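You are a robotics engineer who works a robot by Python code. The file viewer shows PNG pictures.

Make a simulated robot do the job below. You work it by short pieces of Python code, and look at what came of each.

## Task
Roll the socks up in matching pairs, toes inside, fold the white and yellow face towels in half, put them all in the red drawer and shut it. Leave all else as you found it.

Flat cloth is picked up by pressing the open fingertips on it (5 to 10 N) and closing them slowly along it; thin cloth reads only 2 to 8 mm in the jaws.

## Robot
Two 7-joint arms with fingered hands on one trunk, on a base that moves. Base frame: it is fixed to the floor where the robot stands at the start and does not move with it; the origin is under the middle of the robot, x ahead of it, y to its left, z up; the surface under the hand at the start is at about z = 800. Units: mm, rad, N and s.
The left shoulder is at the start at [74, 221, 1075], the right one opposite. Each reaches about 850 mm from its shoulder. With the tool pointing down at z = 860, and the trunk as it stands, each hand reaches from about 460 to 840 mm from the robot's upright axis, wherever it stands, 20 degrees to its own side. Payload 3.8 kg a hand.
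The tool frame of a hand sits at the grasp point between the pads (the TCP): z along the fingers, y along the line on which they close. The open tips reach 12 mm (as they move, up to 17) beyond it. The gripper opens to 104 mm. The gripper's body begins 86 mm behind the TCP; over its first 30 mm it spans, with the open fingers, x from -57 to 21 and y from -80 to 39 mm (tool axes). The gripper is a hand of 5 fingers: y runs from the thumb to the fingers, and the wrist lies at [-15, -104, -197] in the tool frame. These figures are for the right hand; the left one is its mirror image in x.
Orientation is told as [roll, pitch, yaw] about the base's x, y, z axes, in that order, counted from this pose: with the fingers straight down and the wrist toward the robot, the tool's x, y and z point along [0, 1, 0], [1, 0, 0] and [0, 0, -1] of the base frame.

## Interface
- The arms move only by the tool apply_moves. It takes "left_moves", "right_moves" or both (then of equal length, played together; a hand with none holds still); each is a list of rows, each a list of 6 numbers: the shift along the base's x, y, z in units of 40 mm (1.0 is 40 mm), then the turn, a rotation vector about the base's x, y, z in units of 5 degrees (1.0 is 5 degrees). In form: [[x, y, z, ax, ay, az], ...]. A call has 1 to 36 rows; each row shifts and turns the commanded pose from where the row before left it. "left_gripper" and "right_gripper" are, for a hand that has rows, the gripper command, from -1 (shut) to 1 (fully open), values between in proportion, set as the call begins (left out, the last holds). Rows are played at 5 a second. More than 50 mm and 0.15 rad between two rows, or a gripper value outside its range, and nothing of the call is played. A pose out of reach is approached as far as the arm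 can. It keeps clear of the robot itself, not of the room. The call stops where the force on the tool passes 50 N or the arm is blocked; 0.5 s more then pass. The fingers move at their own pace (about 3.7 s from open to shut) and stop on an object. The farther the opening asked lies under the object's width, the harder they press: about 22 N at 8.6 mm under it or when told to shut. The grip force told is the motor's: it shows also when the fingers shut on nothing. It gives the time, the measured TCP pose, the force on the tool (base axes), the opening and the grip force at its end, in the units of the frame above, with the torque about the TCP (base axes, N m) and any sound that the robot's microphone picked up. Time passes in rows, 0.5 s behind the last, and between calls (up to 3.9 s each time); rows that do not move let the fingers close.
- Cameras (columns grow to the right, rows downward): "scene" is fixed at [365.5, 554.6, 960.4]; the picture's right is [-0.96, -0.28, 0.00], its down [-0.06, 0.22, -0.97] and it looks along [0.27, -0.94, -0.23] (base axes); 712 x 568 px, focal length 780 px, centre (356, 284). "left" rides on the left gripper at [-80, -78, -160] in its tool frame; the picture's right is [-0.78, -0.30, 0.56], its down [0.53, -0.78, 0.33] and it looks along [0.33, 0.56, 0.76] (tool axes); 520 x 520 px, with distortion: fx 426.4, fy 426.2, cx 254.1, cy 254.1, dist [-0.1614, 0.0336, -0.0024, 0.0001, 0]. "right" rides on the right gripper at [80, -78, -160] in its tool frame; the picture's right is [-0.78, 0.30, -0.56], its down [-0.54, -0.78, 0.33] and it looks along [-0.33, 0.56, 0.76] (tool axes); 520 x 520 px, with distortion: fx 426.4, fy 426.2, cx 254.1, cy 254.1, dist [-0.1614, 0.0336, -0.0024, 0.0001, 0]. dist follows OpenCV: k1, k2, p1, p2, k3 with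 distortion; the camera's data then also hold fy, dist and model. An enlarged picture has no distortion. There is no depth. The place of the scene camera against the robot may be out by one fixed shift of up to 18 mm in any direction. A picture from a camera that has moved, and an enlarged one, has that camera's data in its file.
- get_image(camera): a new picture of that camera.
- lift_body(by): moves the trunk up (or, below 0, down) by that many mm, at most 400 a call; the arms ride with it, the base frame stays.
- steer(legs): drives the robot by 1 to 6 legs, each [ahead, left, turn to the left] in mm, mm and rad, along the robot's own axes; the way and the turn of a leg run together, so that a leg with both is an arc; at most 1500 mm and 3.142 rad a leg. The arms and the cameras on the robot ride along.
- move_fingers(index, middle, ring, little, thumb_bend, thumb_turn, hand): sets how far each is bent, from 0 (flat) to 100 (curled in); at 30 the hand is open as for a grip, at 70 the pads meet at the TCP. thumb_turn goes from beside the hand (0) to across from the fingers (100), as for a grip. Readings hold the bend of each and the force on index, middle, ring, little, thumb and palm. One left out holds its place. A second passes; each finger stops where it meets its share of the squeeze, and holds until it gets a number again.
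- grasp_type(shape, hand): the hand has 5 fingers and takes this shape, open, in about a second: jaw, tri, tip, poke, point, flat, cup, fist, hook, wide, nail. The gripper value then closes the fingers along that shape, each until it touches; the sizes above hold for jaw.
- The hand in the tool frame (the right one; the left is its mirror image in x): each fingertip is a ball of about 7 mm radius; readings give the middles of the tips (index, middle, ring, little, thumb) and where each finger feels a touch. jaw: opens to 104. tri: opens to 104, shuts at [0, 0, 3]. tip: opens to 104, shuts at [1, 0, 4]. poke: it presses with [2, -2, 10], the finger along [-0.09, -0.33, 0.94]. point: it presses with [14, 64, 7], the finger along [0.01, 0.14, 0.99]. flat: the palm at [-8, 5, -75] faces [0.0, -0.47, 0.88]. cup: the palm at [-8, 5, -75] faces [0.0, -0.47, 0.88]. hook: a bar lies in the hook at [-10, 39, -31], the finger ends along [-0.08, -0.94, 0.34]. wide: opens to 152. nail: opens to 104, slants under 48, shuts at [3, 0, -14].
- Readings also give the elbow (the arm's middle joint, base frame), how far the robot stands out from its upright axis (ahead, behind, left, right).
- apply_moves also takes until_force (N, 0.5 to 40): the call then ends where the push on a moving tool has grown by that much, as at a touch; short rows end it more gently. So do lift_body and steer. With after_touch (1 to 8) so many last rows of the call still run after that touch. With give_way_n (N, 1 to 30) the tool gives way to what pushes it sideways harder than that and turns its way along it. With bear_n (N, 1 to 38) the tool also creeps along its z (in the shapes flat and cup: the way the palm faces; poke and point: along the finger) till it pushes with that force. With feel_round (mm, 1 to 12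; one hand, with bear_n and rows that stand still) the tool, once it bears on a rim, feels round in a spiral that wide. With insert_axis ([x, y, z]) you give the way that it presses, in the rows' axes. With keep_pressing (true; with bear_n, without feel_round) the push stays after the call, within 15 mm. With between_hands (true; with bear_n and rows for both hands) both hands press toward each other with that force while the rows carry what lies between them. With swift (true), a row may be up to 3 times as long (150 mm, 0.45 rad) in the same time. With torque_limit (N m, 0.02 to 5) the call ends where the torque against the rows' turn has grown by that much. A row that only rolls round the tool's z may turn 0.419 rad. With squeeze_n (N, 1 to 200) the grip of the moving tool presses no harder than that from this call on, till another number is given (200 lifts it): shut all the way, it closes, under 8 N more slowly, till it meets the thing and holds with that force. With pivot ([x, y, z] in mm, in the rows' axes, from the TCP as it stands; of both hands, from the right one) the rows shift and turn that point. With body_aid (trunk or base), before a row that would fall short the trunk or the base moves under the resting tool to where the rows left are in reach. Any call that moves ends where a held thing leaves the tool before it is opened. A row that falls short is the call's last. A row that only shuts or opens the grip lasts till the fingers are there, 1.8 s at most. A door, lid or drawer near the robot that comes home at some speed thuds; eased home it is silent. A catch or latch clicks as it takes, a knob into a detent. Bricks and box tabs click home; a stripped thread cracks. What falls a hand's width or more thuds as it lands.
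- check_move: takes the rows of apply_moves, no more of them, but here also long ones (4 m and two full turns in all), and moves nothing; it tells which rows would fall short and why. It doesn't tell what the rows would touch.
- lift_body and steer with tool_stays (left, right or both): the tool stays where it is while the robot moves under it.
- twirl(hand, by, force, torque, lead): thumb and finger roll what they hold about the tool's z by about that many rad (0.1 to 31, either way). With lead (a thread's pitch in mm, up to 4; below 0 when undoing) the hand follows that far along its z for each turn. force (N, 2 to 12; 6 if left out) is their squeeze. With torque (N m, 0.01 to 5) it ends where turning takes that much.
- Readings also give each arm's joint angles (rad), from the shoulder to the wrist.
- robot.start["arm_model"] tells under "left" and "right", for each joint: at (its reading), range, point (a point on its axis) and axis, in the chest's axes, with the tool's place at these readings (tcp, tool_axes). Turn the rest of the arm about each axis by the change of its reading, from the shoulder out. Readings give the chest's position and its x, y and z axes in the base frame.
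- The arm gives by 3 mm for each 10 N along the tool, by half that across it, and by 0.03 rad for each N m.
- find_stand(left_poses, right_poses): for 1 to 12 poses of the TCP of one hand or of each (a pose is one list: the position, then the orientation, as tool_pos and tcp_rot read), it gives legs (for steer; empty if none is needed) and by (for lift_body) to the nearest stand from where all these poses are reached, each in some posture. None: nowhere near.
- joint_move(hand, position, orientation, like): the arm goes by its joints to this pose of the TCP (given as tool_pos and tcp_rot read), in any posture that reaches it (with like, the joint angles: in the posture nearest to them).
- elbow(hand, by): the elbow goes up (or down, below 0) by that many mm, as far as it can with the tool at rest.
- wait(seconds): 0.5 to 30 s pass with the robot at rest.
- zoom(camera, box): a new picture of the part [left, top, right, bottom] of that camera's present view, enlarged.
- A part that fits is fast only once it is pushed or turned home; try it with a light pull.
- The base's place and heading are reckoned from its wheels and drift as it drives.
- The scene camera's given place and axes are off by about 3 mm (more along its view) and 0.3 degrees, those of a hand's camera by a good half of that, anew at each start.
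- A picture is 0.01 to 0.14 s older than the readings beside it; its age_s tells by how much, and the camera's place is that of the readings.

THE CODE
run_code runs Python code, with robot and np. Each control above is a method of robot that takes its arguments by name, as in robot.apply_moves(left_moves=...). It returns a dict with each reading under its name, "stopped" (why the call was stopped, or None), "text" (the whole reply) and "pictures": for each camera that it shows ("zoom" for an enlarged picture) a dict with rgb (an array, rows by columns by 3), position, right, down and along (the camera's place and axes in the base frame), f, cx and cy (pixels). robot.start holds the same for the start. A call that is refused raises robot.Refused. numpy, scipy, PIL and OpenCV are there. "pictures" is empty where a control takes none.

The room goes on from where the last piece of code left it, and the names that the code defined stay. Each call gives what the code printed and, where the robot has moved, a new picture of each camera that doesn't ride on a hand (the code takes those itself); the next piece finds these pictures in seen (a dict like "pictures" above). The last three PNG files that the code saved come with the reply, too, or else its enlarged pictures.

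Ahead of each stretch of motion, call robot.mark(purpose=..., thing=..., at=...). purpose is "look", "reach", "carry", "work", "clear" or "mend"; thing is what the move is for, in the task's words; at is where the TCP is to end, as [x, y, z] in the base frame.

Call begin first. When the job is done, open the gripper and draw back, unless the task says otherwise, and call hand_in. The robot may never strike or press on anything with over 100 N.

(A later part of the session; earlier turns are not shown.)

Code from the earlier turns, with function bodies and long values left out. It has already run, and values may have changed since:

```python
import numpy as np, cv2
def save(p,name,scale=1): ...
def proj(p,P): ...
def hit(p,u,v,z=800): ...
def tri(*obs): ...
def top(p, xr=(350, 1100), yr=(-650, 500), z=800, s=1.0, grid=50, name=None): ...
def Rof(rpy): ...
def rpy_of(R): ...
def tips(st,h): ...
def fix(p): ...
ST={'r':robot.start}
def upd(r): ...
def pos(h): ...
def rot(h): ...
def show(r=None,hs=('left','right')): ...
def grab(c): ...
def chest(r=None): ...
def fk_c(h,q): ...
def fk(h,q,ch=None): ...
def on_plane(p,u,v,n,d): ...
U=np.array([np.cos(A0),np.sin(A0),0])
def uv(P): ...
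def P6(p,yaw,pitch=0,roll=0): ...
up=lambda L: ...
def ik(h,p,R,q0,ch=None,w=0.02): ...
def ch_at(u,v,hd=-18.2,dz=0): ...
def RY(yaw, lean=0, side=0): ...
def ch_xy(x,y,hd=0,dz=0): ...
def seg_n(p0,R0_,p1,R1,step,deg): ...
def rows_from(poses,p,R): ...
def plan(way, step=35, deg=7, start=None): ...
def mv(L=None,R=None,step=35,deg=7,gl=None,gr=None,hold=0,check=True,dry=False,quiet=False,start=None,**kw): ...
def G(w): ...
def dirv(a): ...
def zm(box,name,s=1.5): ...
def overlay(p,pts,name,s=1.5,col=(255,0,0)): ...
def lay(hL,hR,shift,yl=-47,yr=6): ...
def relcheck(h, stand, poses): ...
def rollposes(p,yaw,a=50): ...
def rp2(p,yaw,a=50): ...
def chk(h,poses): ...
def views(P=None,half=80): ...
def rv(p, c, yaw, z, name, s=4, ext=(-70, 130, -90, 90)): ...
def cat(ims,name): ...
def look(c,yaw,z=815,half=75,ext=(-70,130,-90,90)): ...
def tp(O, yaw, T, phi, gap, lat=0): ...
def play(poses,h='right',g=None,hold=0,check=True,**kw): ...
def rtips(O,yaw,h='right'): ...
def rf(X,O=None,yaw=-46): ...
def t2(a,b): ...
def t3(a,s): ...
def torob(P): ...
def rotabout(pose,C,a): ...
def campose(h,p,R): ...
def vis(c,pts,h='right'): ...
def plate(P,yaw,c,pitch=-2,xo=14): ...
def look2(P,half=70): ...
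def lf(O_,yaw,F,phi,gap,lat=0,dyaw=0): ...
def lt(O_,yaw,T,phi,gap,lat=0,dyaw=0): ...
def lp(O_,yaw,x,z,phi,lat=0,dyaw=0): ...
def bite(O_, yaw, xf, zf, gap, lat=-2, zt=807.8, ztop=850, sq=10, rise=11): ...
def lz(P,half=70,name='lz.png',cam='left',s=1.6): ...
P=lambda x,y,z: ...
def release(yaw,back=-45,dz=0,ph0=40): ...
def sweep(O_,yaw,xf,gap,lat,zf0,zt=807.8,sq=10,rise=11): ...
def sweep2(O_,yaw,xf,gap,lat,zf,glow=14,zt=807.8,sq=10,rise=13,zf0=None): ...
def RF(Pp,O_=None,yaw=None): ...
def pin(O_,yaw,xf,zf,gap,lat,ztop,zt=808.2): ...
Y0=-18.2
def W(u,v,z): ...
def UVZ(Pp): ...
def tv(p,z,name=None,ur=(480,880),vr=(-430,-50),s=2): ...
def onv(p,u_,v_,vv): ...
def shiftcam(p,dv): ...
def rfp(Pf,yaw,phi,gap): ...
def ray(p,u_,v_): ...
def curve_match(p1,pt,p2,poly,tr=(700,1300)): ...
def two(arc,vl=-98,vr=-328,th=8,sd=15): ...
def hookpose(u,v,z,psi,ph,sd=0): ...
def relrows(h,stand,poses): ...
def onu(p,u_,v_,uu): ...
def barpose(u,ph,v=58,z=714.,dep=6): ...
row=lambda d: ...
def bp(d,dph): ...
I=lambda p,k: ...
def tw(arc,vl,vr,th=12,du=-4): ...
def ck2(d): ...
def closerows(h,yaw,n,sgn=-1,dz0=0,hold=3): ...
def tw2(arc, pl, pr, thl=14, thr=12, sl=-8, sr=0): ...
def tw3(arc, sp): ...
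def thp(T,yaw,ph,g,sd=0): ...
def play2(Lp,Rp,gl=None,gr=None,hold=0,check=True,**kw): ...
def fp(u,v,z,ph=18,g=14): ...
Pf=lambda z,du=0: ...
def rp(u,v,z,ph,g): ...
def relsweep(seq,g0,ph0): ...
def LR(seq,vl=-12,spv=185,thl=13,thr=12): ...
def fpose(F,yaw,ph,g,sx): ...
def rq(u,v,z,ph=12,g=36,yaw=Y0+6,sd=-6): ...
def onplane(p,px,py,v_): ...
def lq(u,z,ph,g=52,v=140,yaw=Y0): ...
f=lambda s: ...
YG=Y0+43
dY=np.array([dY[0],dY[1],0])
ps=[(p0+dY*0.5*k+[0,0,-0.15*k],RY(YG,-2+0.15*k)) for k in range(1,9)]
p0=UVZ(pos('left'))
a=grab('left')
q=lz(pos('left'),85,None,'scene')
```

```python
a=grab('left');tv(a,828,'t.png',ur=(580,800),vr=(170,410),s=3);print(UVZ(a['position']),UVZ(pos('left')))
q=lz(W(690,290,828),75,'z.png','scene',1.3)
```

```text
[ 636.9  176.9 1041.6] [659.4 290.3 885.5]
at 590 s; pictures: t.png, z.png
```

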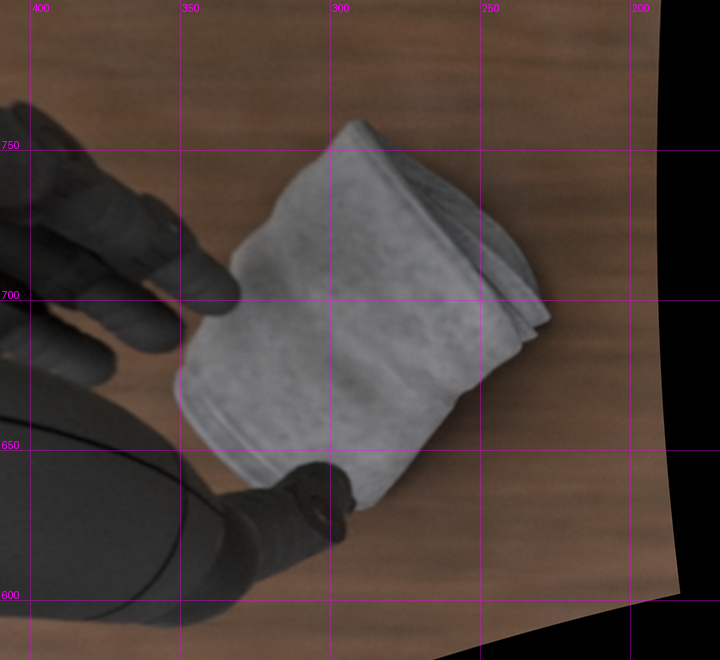

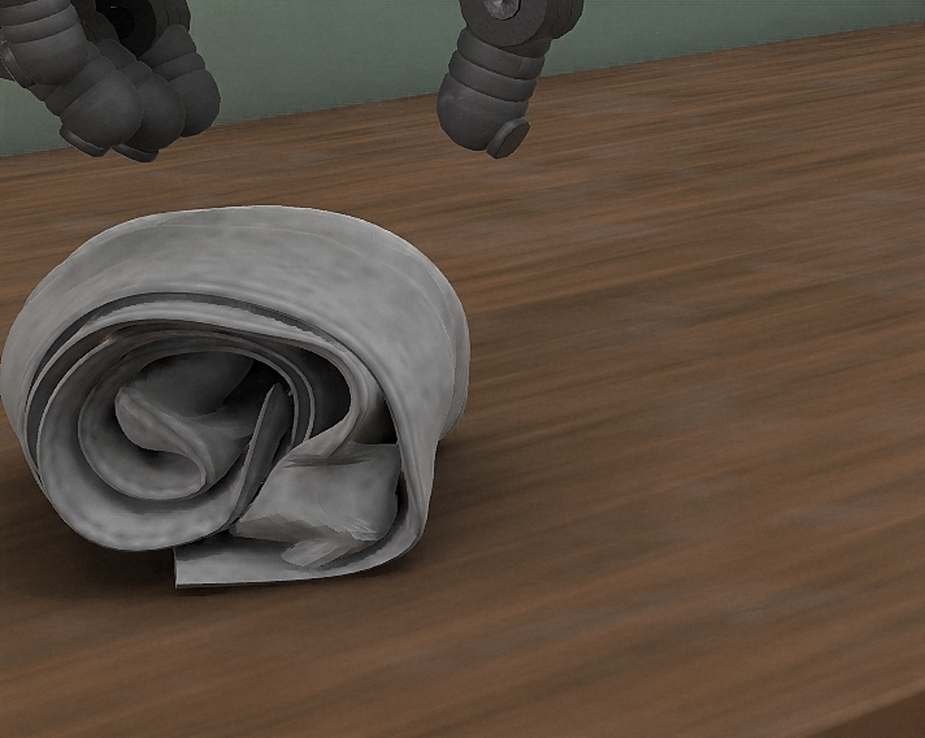

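```python
YG=Y0+48
robot.mark(purpose="mend",thing="grey sock roll",at=[float(x) for x in W(692,284,819)])
mv(L=[(W(692,284,882),RY(YG,-2)),(W(692,284,864),RY(YG,-2)),(W(692,284,819),RY(YG,-2))],step=[4.5,6,12],gl=1.0,quiet=True)
print(ST['r']['left_gripper_width'],[UVZ(t) for t in tips(ST['r'],'left')])
p0=pos('left');dY=dirv(YG);dY=np.array([dY[0],dY[1],0])
ps=[(p0+dY*0.3*k,RY(YG,-2+0.1*k)) for k in range(1,14)]
play(ps,h='left',g=26,hold=4,squeeze_n=8)
print(ST['r']['left_bend'],[UVZ(t) for t in tips(ST['r'],'left')])
a=grab('left');q=lz(W(690,280,830),85,None,'scene');cat([I(a,1.3),I(q,1.3)],'l.png')
```

```text
98.0 [array([734.6, 321. , 817.2]), array([724.4, 335. , 817.1]), array([712. , 347.5, 820.8]), array([697.3, 351.8, 837.3]), array([653.3, 240.2, 815.2])]
t 597.0 stopped None
  left [751.4, 54.9, 819.6] [-0.2 -0.7 30.1] F [-0.4, -0.6, 0.7] w 25.1 gf 0.5 ff [0.0, 0.1, 0.0, 0.0, 0.0, 0.0] q [1.257, 0.571, -1.007, 1.091, 0.457, -1.407, 1.278]
[60.0, 61.0, 64.0, 65.0, 61.0, 100.0] [array([714.1, 297.2, 815.4]), array([701.3, 308.1, 816.4]), array([685.3, 315.7, 818.4]), array([675.7, 326.8, 832. ]), array([684.9, 271.4, 816.5])]
at 597 s; pictures: scene, l.png
```

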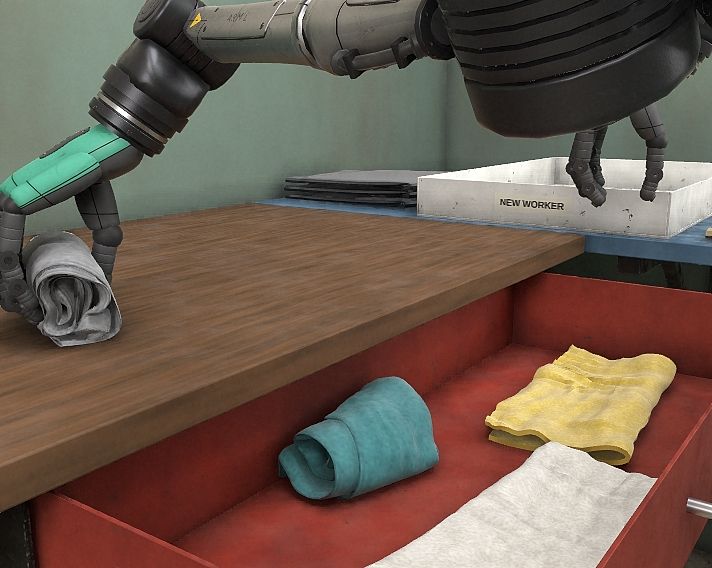

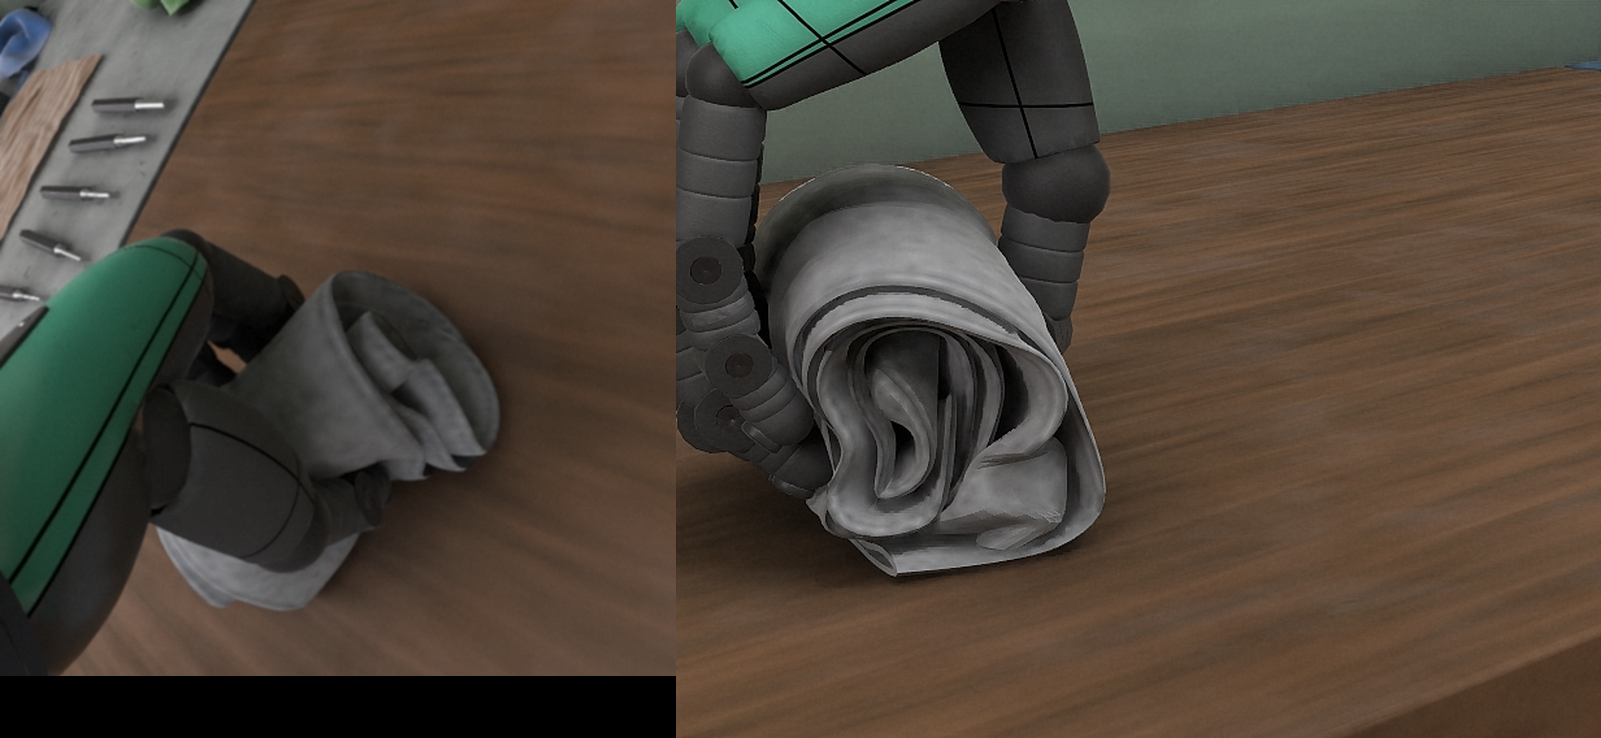

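```python
r=upd(robot.apply_moves(left_moves=[[0.]*6]*5,left_gripper=-1,squeeze_n=4));show(r,['left'])
if r['left_finger_force']<2.5:
    r=upd(robot.apply_moves(left_moves=[[0.]*6]*4));show(r,['left'])
robot.mark(purpose="carry",thing="grey sock roll",at=[float(x) for x in W(445,322,688)])
p0=UVZ(pos('left'))
mv(L=[(W(p0[0],p0[1],832),RY(YG,-1)),(W(p0[0]-8,p0[1]+2,862),RY(YG-3,-2)),(W(p0[0]-35,p0[1]+6,888),RY(YG-10,-2))],step=[5,11,16],hold=1)
print(ST['r']['left_bend'])
a=grab('left');q=lz(pos('left'),85,None,'scene');cat([I(a,1.3),I(q,1.3)],'l.png')
```

```text
t 598.3 stopped None
  left [751.3, 54.9, 819.6] [-0.2 -0.7 30. ] F [-0.4, -0.8, 0.8] w 21.6 gf 4.5 ff [0.1, 0.0, 0.1, 0.1, 0.0, 0.0] q [1.257, 0.571, -1.007, 1.091, 0.459, -1.407, 1.278]
t 600.7 stopped None
  left [719.0, 72.4, 887.9] [ 0.  -1.6 19.9] F [0.1, -0.2, -0.6] w 21.3 gf 3.3 ff [0.0, 0.1, 0.1, 0.0, 0.0, 0.0] q [1.255, 0.789, -0.962, 1.443, 0.578, -1.487, 1.15]
[62.0, 62.0, 65.0, 66.0, 62.0, 100.0]
at 601 s; pictures: scene, l.png
```

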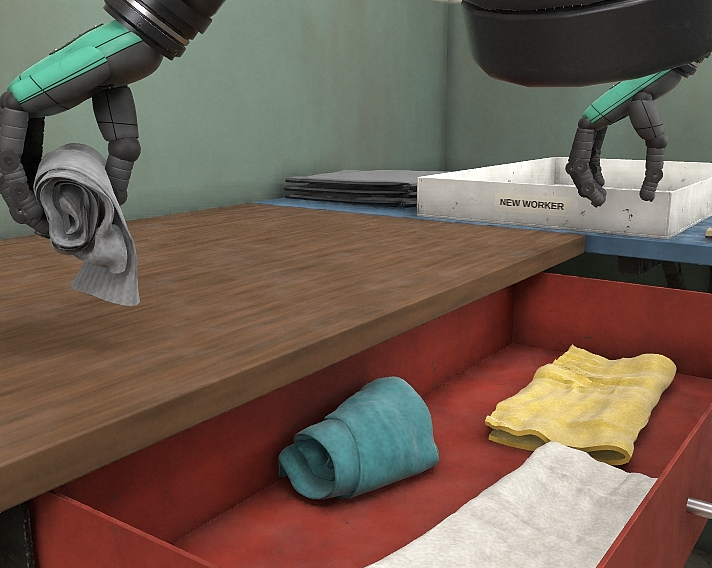

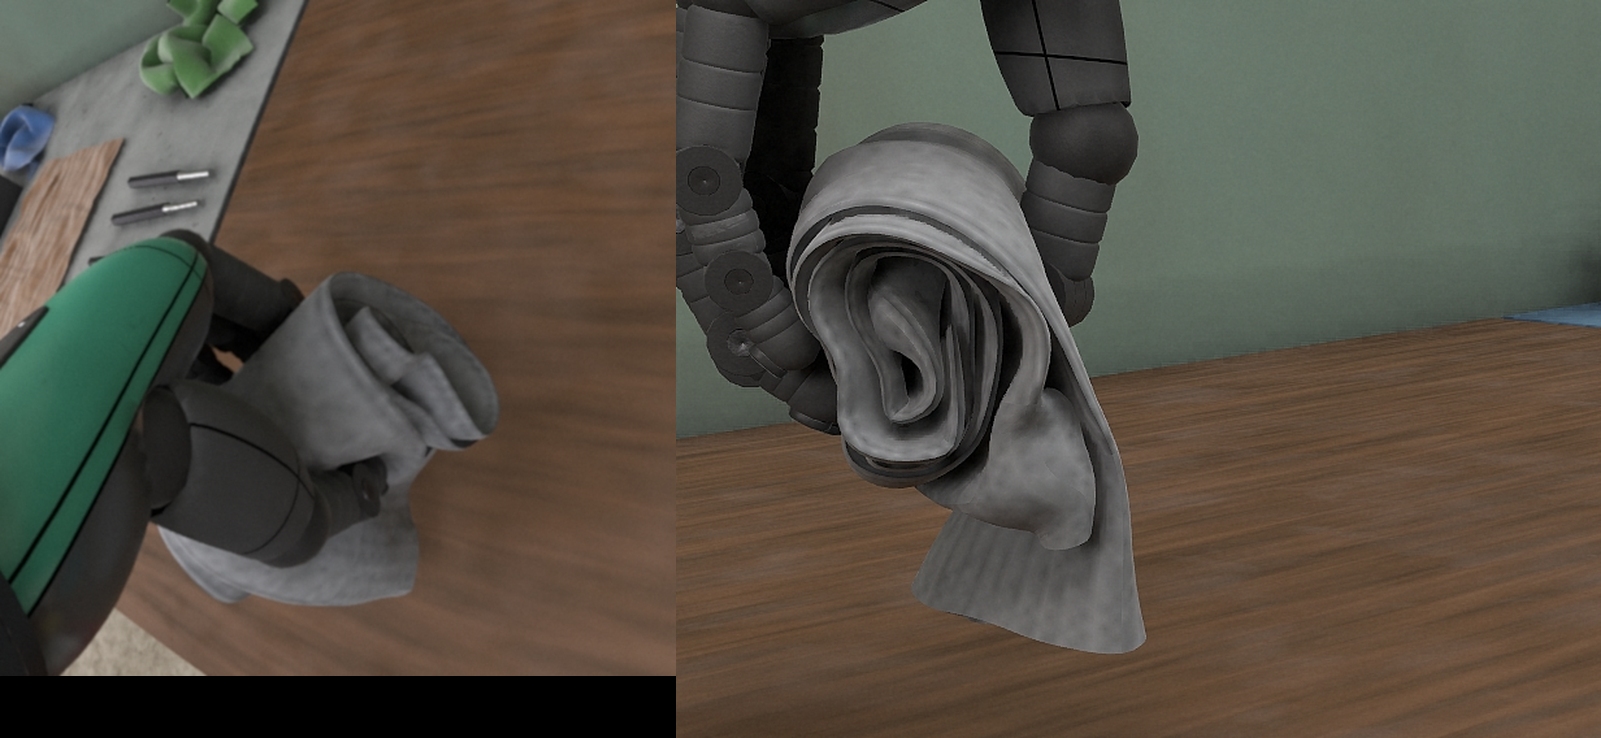

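```python
vg=324
L=[(W(590,305,895),RY(Y0+24,-2)),(W(500,318,888),RY(Y0+10,-3)),(W(450,vg,855),RY(Y0+2,-4)),(W(442,vg,822),RY(Y0,-9))]
seq=[(447,790,-16),(458,760,-25),(468,742,-30),(471,733,-30)]
L+=[(W(u,vg,z),RY(Y0,ph)) for u,z,ph in seq]
mv(L=L,step=[30,32,26,20,18,14,11,8],deg=6,hold=1)
print(UVZ(pos('left')),UVZ(np.array(ST['r']['left_elbow'])))
a=grab('left');q=lz(W(460,vg,735),100,None,'scene');cat([I(a,1.3),I(q,1.25)],'l.png')
```

```text
t 606.1 stopped None
  left [549.8, 159.9, 732.9] [  0.3 -30.1 -18.4] F [-0.1, -0.5, -0.7] w 21.1 gf 4.4 ff [0.0, 0.0, 0.1, 0.1, 0.0, 0.0] q [0.831, 1.515, -1.548, 2.028, -0.822, -0.698, 2.258]
[472.4 323.6 732.9] [  94.4  475.3 1084.1]
at 606 s; pictures: scene, l.png
```

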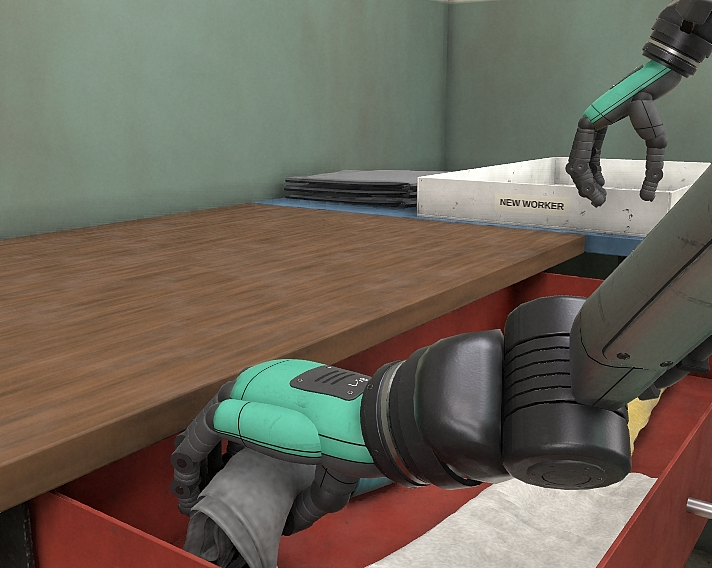

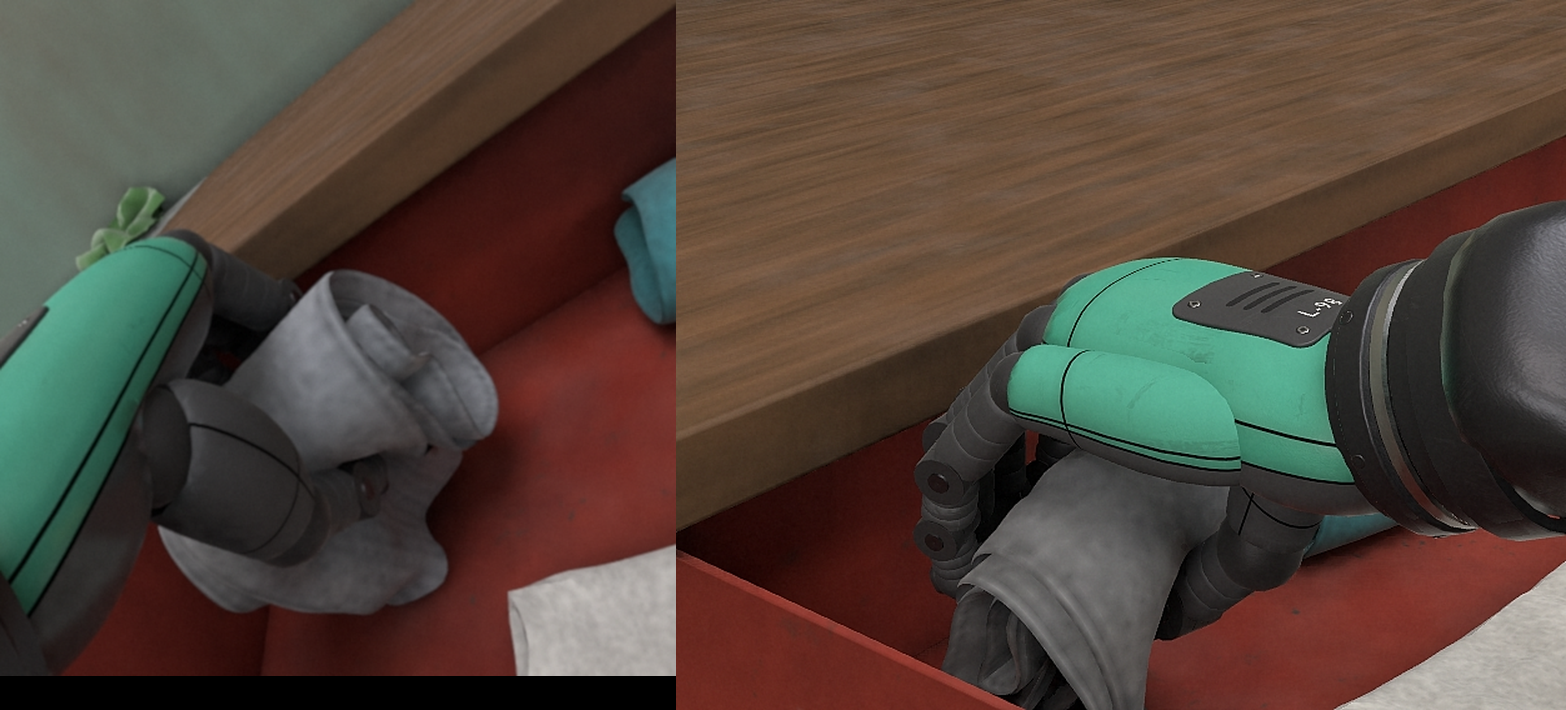

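```python
qa=lz(W(465,vg,690),90,None,'left')
cat([I(qa,1.5),tv(a,672,None,ur=(360,580),vr=(230,450),s=3.4)],'t.png')
print(UVZ(a['position']),[UVZ(t) for t in tips(ST['r'],'left')])
```

```text
[326.  243.1 831.5] [array([490.1, 316.9, 738.8]), array([489. , 334.5, 737.6]), array([484.5, 351.7, 739.9]), array([480.1, 365.3, 750.7]), array([460.3, 322.2, 723.1])]
at 606 s; pictures: t.png
```

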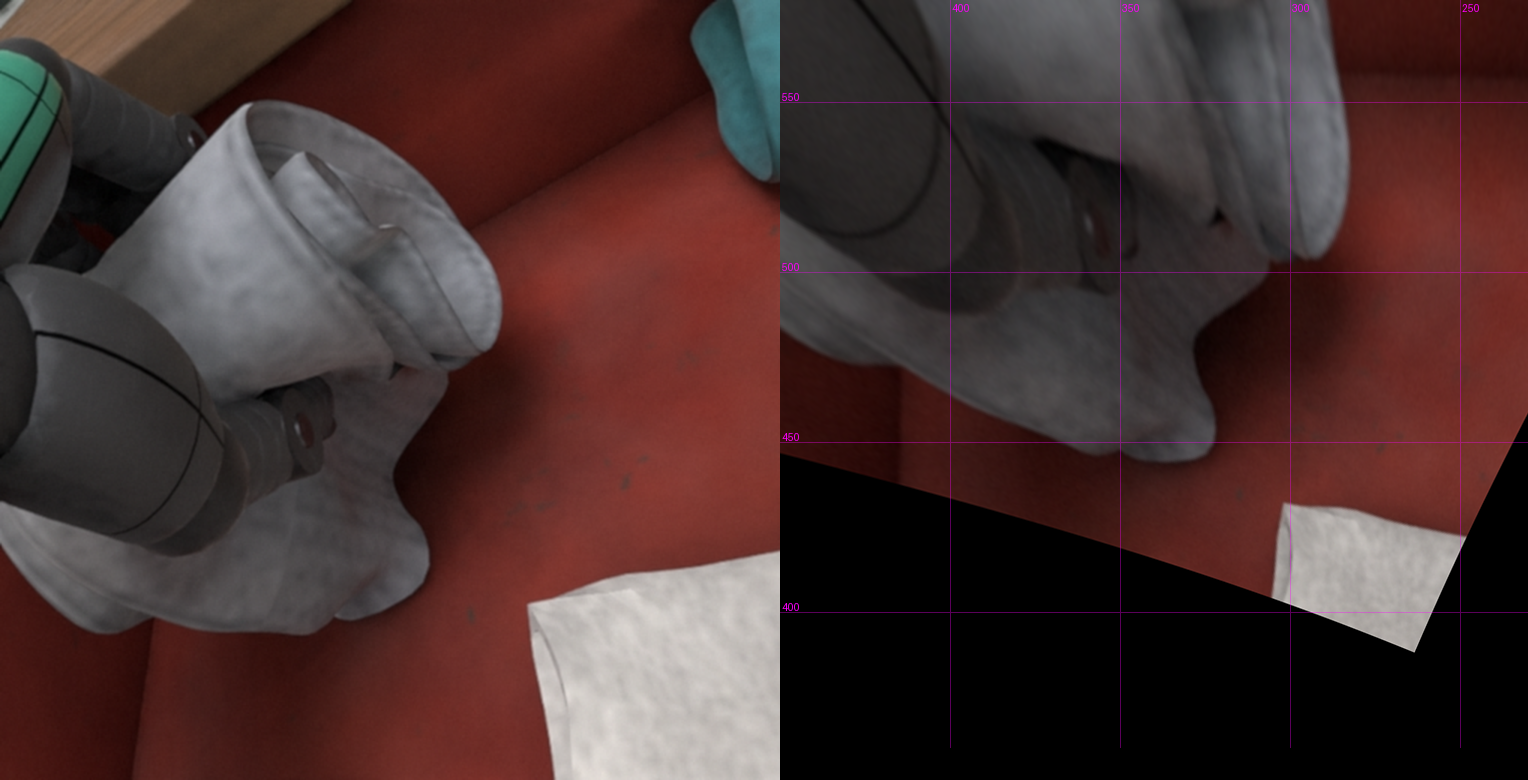

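```python
seq=[(471,vg,727,-30),(462,vg+1,720,-28),(451,vg+3,711,-23),(443,vg+6,700,-16),(439,vg+8,692,-9),(439,vg+8,688,-3)]
mv(L=f(seq),step=8,deg=4,hold=1)
print(UVZ(pos('left')),[UVZ(t) for t in tips(ST['r'],'left')[[0,1,4]]])
a=grab('left');b=grab('right');qa=lz(W(440,vg,690),80,None,'left')
cat([I(a,1.4),I(qa,1.4)],'l.png')
print(proj(b,W(440,vg,700)))
```

```text
t 608.8 stopped None
  left [521.0, 178.1, 689.1] [  0.   -3.2 -18.1] F [0.7, -0.3, 2.7] w 21.1 gf 4.3 ff [0.0, 0.0, 0.0, 0.0, 0.0, 0.0] q [0.935, 1.504, -1.51, 1.986, 0.258, -0.501, 1.344]
[439.3 331.9 689.1] [array([457.8, 325.2, 686.3]), array([456.2, 342.8, 685.7]), array([424.1, 331.4, 685.9])]
[nan nan]
at 609 s; pictures: scene, l.png
```

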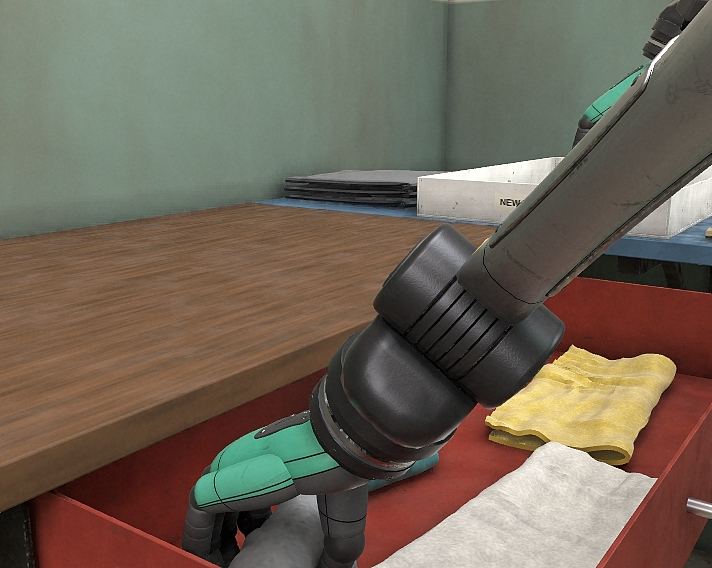

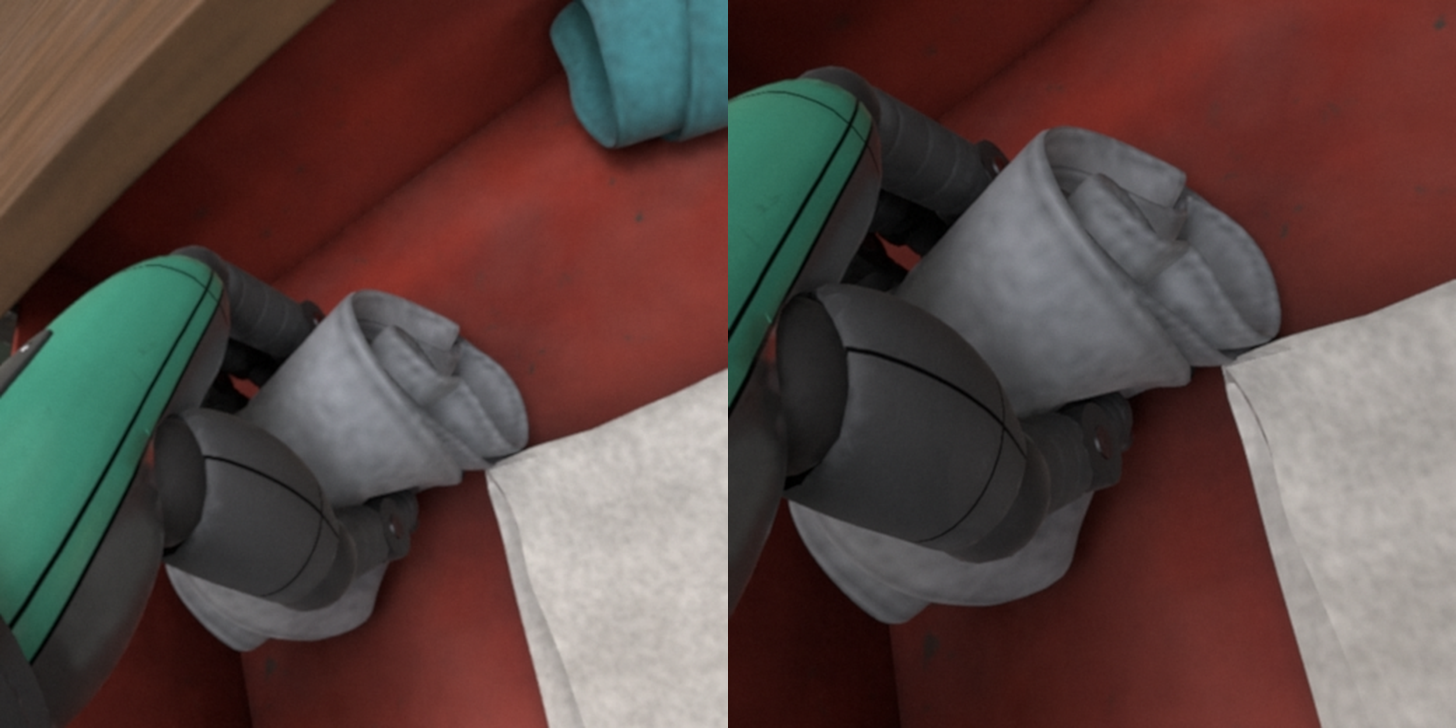

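```python
robot.mark(purpose="clear",thing="grey sock roll",at=[float(x) for x in W(432,325,800)])
T0=tips(ST['r'],'left')[4]
ps=[]
for k in range(1,8):
    g=21+5.6*k;ps.append(thp(T0+U*0.2*k+[0,0,0.2*k],Y0,-3-0.75*k,g))
pE=UVZ(ps[-1][0]);print(pE)
for k in range(1,7):
    ps.append((W(pE[0]-2.4*k,pE[1],pE[2]+1.6*k),RY(Y0,-8.25+0.9*k)))
play(ps,h='left',g=94,hold=1)
print(UVZ(pos('left')),[UVZ(t) for t in tips(ST['r'],'left')[[0,1,4]]])
a=grab('left');qa=lz(W(450,vg,690),80,None,'left')
cat([I(a,1.4),I(qa,1.4)],'l.png')
```

```text
[462.2 331.4 695.7]
t 611.8 stopped None
  left [528.0, 174.8, 704.0] [ -0.3  -2.9 -18.1] F [0.1, -0.3, -0.4] w 94.8 gf 0.0 ff [0.1, 0.1, 0.0, 0.0, 0.1, 0.0] q [0.958, 1.515, -1.482, 2.002, 0.37, -0.517, 1.248]
[447. 331. 704.] [array([501.1, 325. , 701.7]), array([500.5, 342.2, 702.6]), array([391.3, 330.7, 697.3])]
at 612 s; pictures: scene, l.png
```

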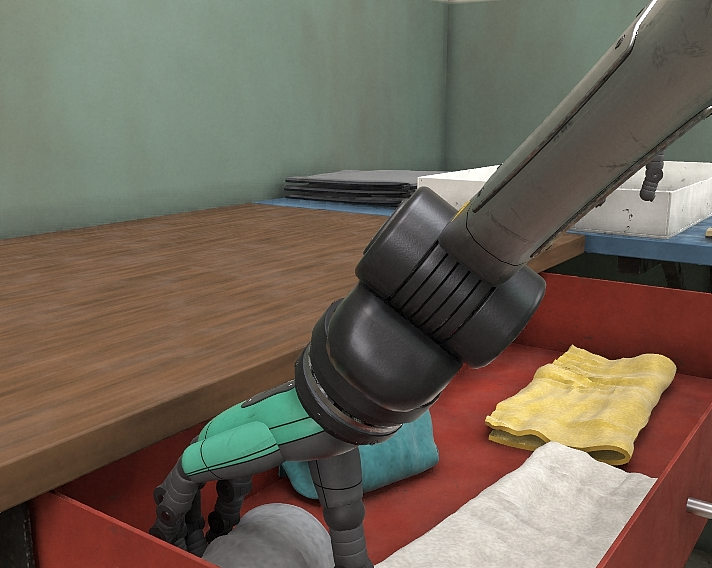

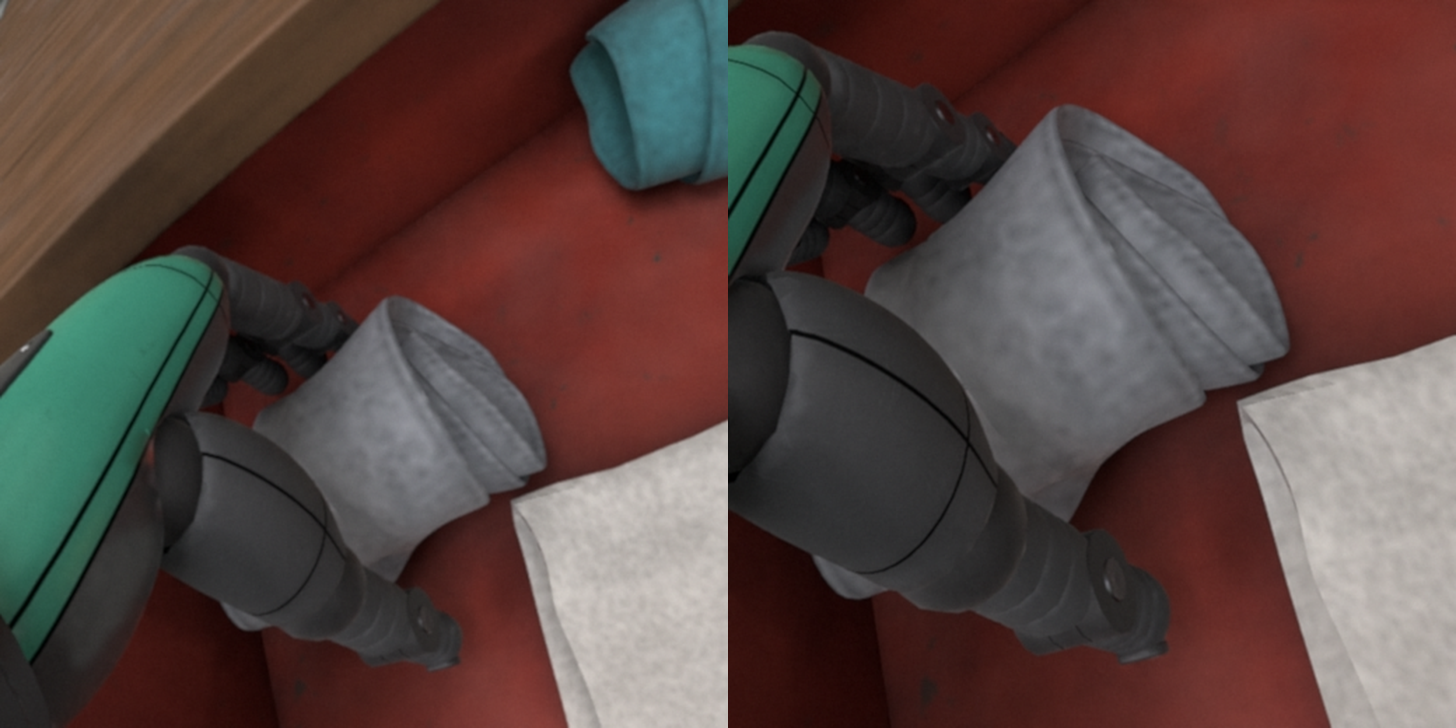

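```python
mv(L=f([(445,331,716,-5),(439,331,730,-8),(432,331,750,-8),(430,328,795,-3),(432,320,850,6)]),step=[7,9,12,22,28],deg=6)
print(UVZ(pos('left')))
a=grab('left');qa=lz(W(450,335,695),85,None,'left')
cat([I(a,1.4),I(qa,1.4)],'l.png')
tv(qa,697,'t.png',ur=(350,570),vr=(220,450),s=3.2)
```

```text
t 614.7 stopped None
  left [510.8, 169.5, 850.4] [  0.4   6.1 -18.3] F [0.0, -0.1, -0.3] w 94.8 gf 0.1 ff [0.0, 0.0, 0.1, 0.0, 0.1, 0.0] q [1.119, 1.703, -1.185, 2.229, 1.131, -0.902, 0.714]
[432.3 320.6 850.4]
at 615 s; pictures: scene, l.png, t.png
```

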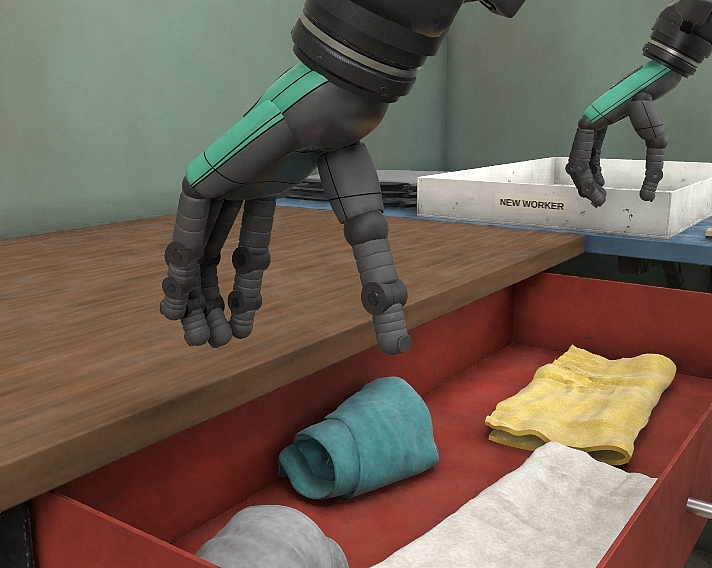

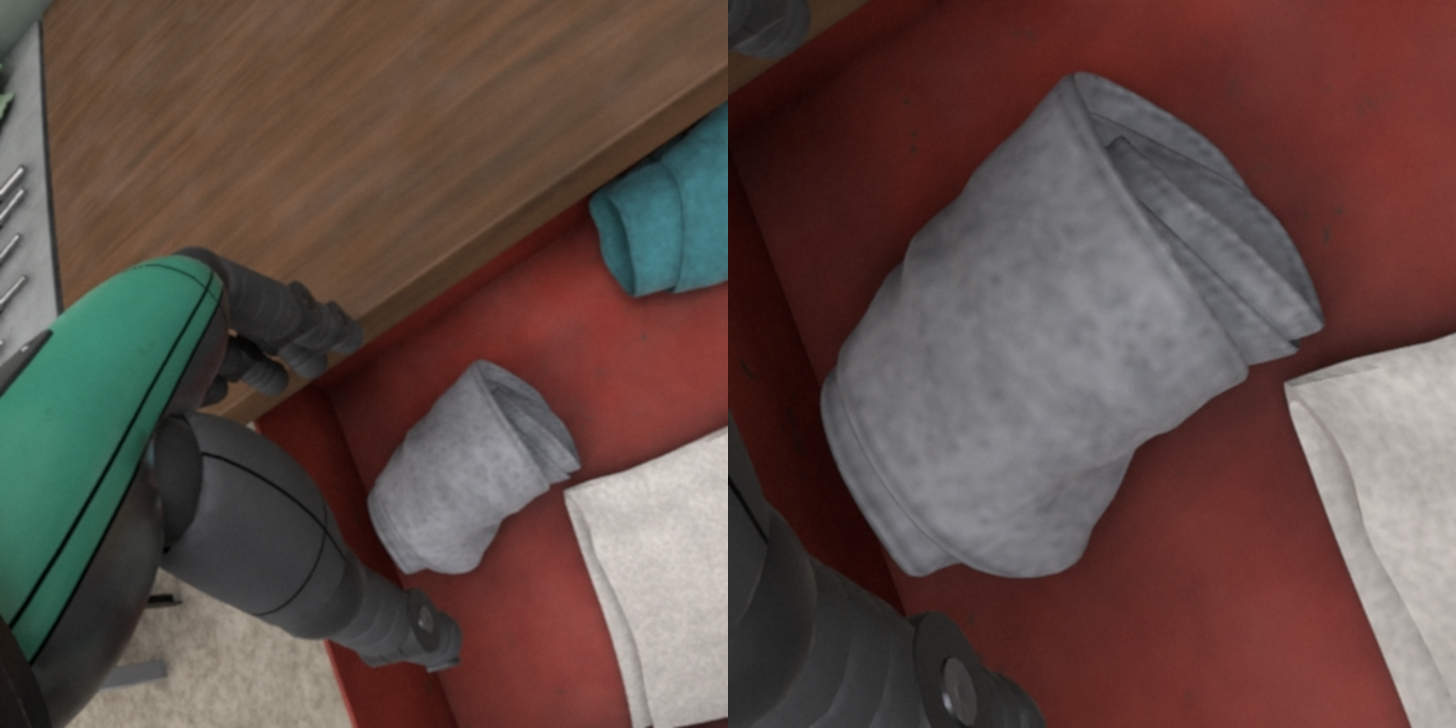

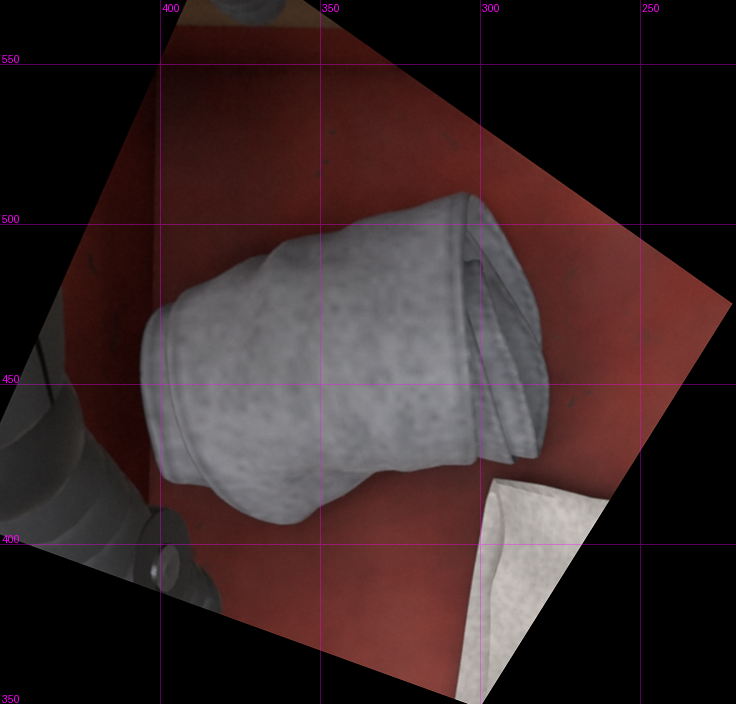

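```python
s=grab('scene');qs=lz(W(430,60,700),300,'z.png','scene',1.3)
robot.mark(purpose="reach",thing="red drawer",at=[float(x) for x in W(236,225,682)])
r=upd(robot.lift_body(by=100,tool_stays='left'));show(r)
print(UVZ(pos('left')),UVZ(pos('right')),r['chest position'],r['trunk travel left (down, up)'],UVZ(np.array(r['left_elbow'])))
appr=[(340,325,840,4),(260,320,812,-4),(222,305,780,-12),(218,265,730,-24),(226,230,690,-33),(234,225,682,-35)]
print(chk('left',f(appr+[(300,225,682,-35),(400,225,682,-35),(512,225,682,-35),(440,225,700,-30),(400,235,800,-10)])))
```

```text
t 616.9 stopped None
  left [510.7, 169.5, 848.7] [  0.3   6.1 -18.3] F [-0.2, -0.4, -0.1] w 94.8 gf 0.0 ff [0.0, 0.0, 0.1, 0.1, 0.1, 0.0] q [0.942, 1.47, -1.365, 1.988, 0.866, -0.744, 0.829]
  right [330.2, -351.3, 972.7] [ 0.3  8.5 -8.3] F [0.6, -1.0, -0.8] w 35.4 gf 0.2 ff [0.1, 0.1, 0.1, 0.1, 0.0, 0.0] q [0.574, 0.965, -0.553, 2.241, 0.846, -1.532, 0.688]
[432.2 320.5 848.7] [ 423.4 -230.6  972.7] [-17.9, -31.7, 1229.7] [-301.0, 156.0] [  83.6  472.6 1194.9]
every row is in reach
at 617 s; pictures: scene, z.png
```

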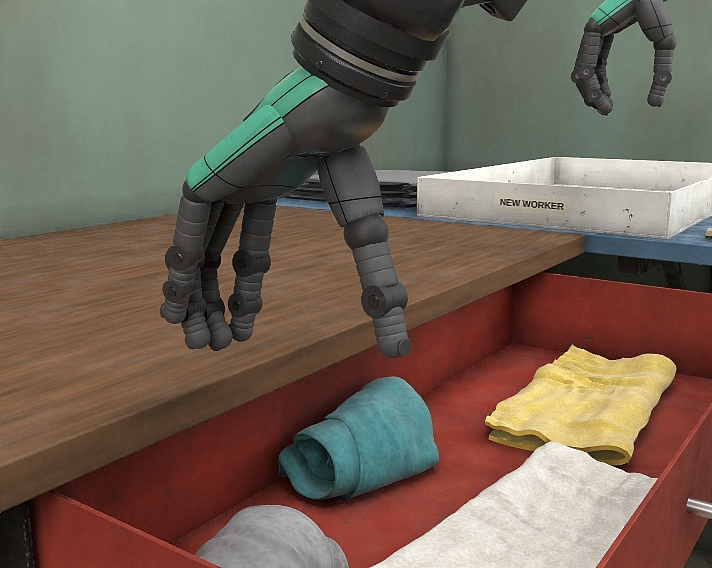

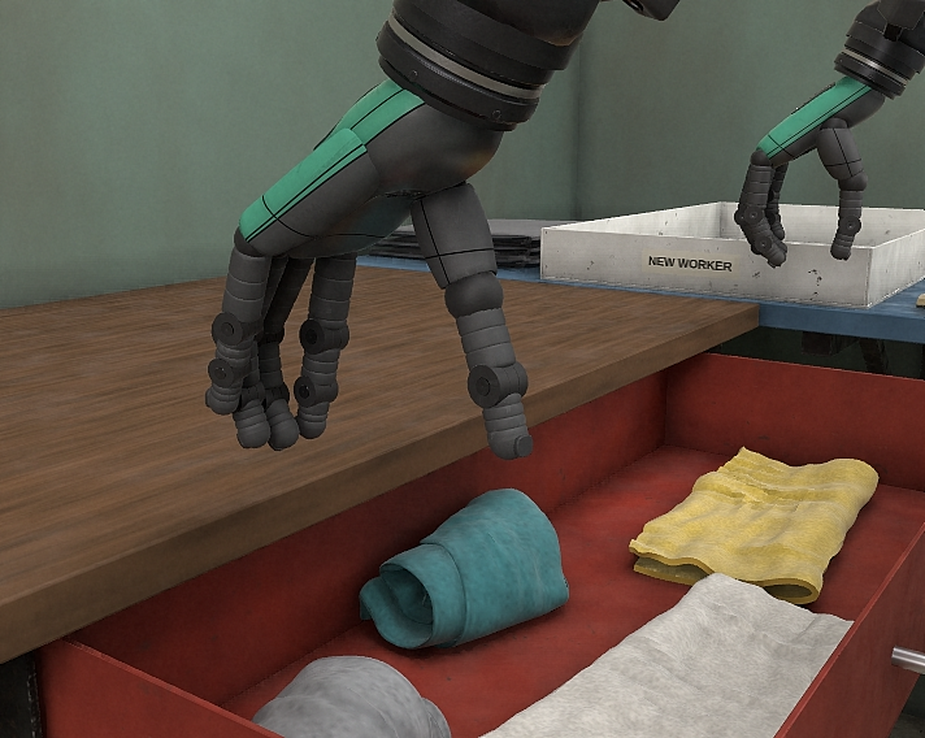

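```python
mv(L=f(appr[:2]),step=22,gl=G(4))
a=grab('left');b=grab('right');cat([I(a,1.4),I(b,1.4)],'l.png')
cat([tv(a,680,None,ur=(230,580),vr=(-20,430),s=1.6),tv(b,680,None,ur=(230,580),vr=(-290,160),s=1.6)],'t.png')
lz(W(400,120,700),200,'z.png','scene',1.4)
print(UVZ(np.array(ST['r']['left_elbow'])))
```

```text
t 619.1 stopped None
  left [347.4, 222.9, 814.1] [ -0.1  -4.3 -18.1] F [0.0, -0.3, -0.7] w 60.2 gf 0.1 ff [0.0, 0.0, 0.0, 0.1, 0.0, 0.1] q [0.948, 1.874, -1.955, 2.372, -0.414, -0.536, 1.826]
[ -18.6  473.1 1256.1]
at 620 s; pictures: scene, l.png, t.png, z.png
```

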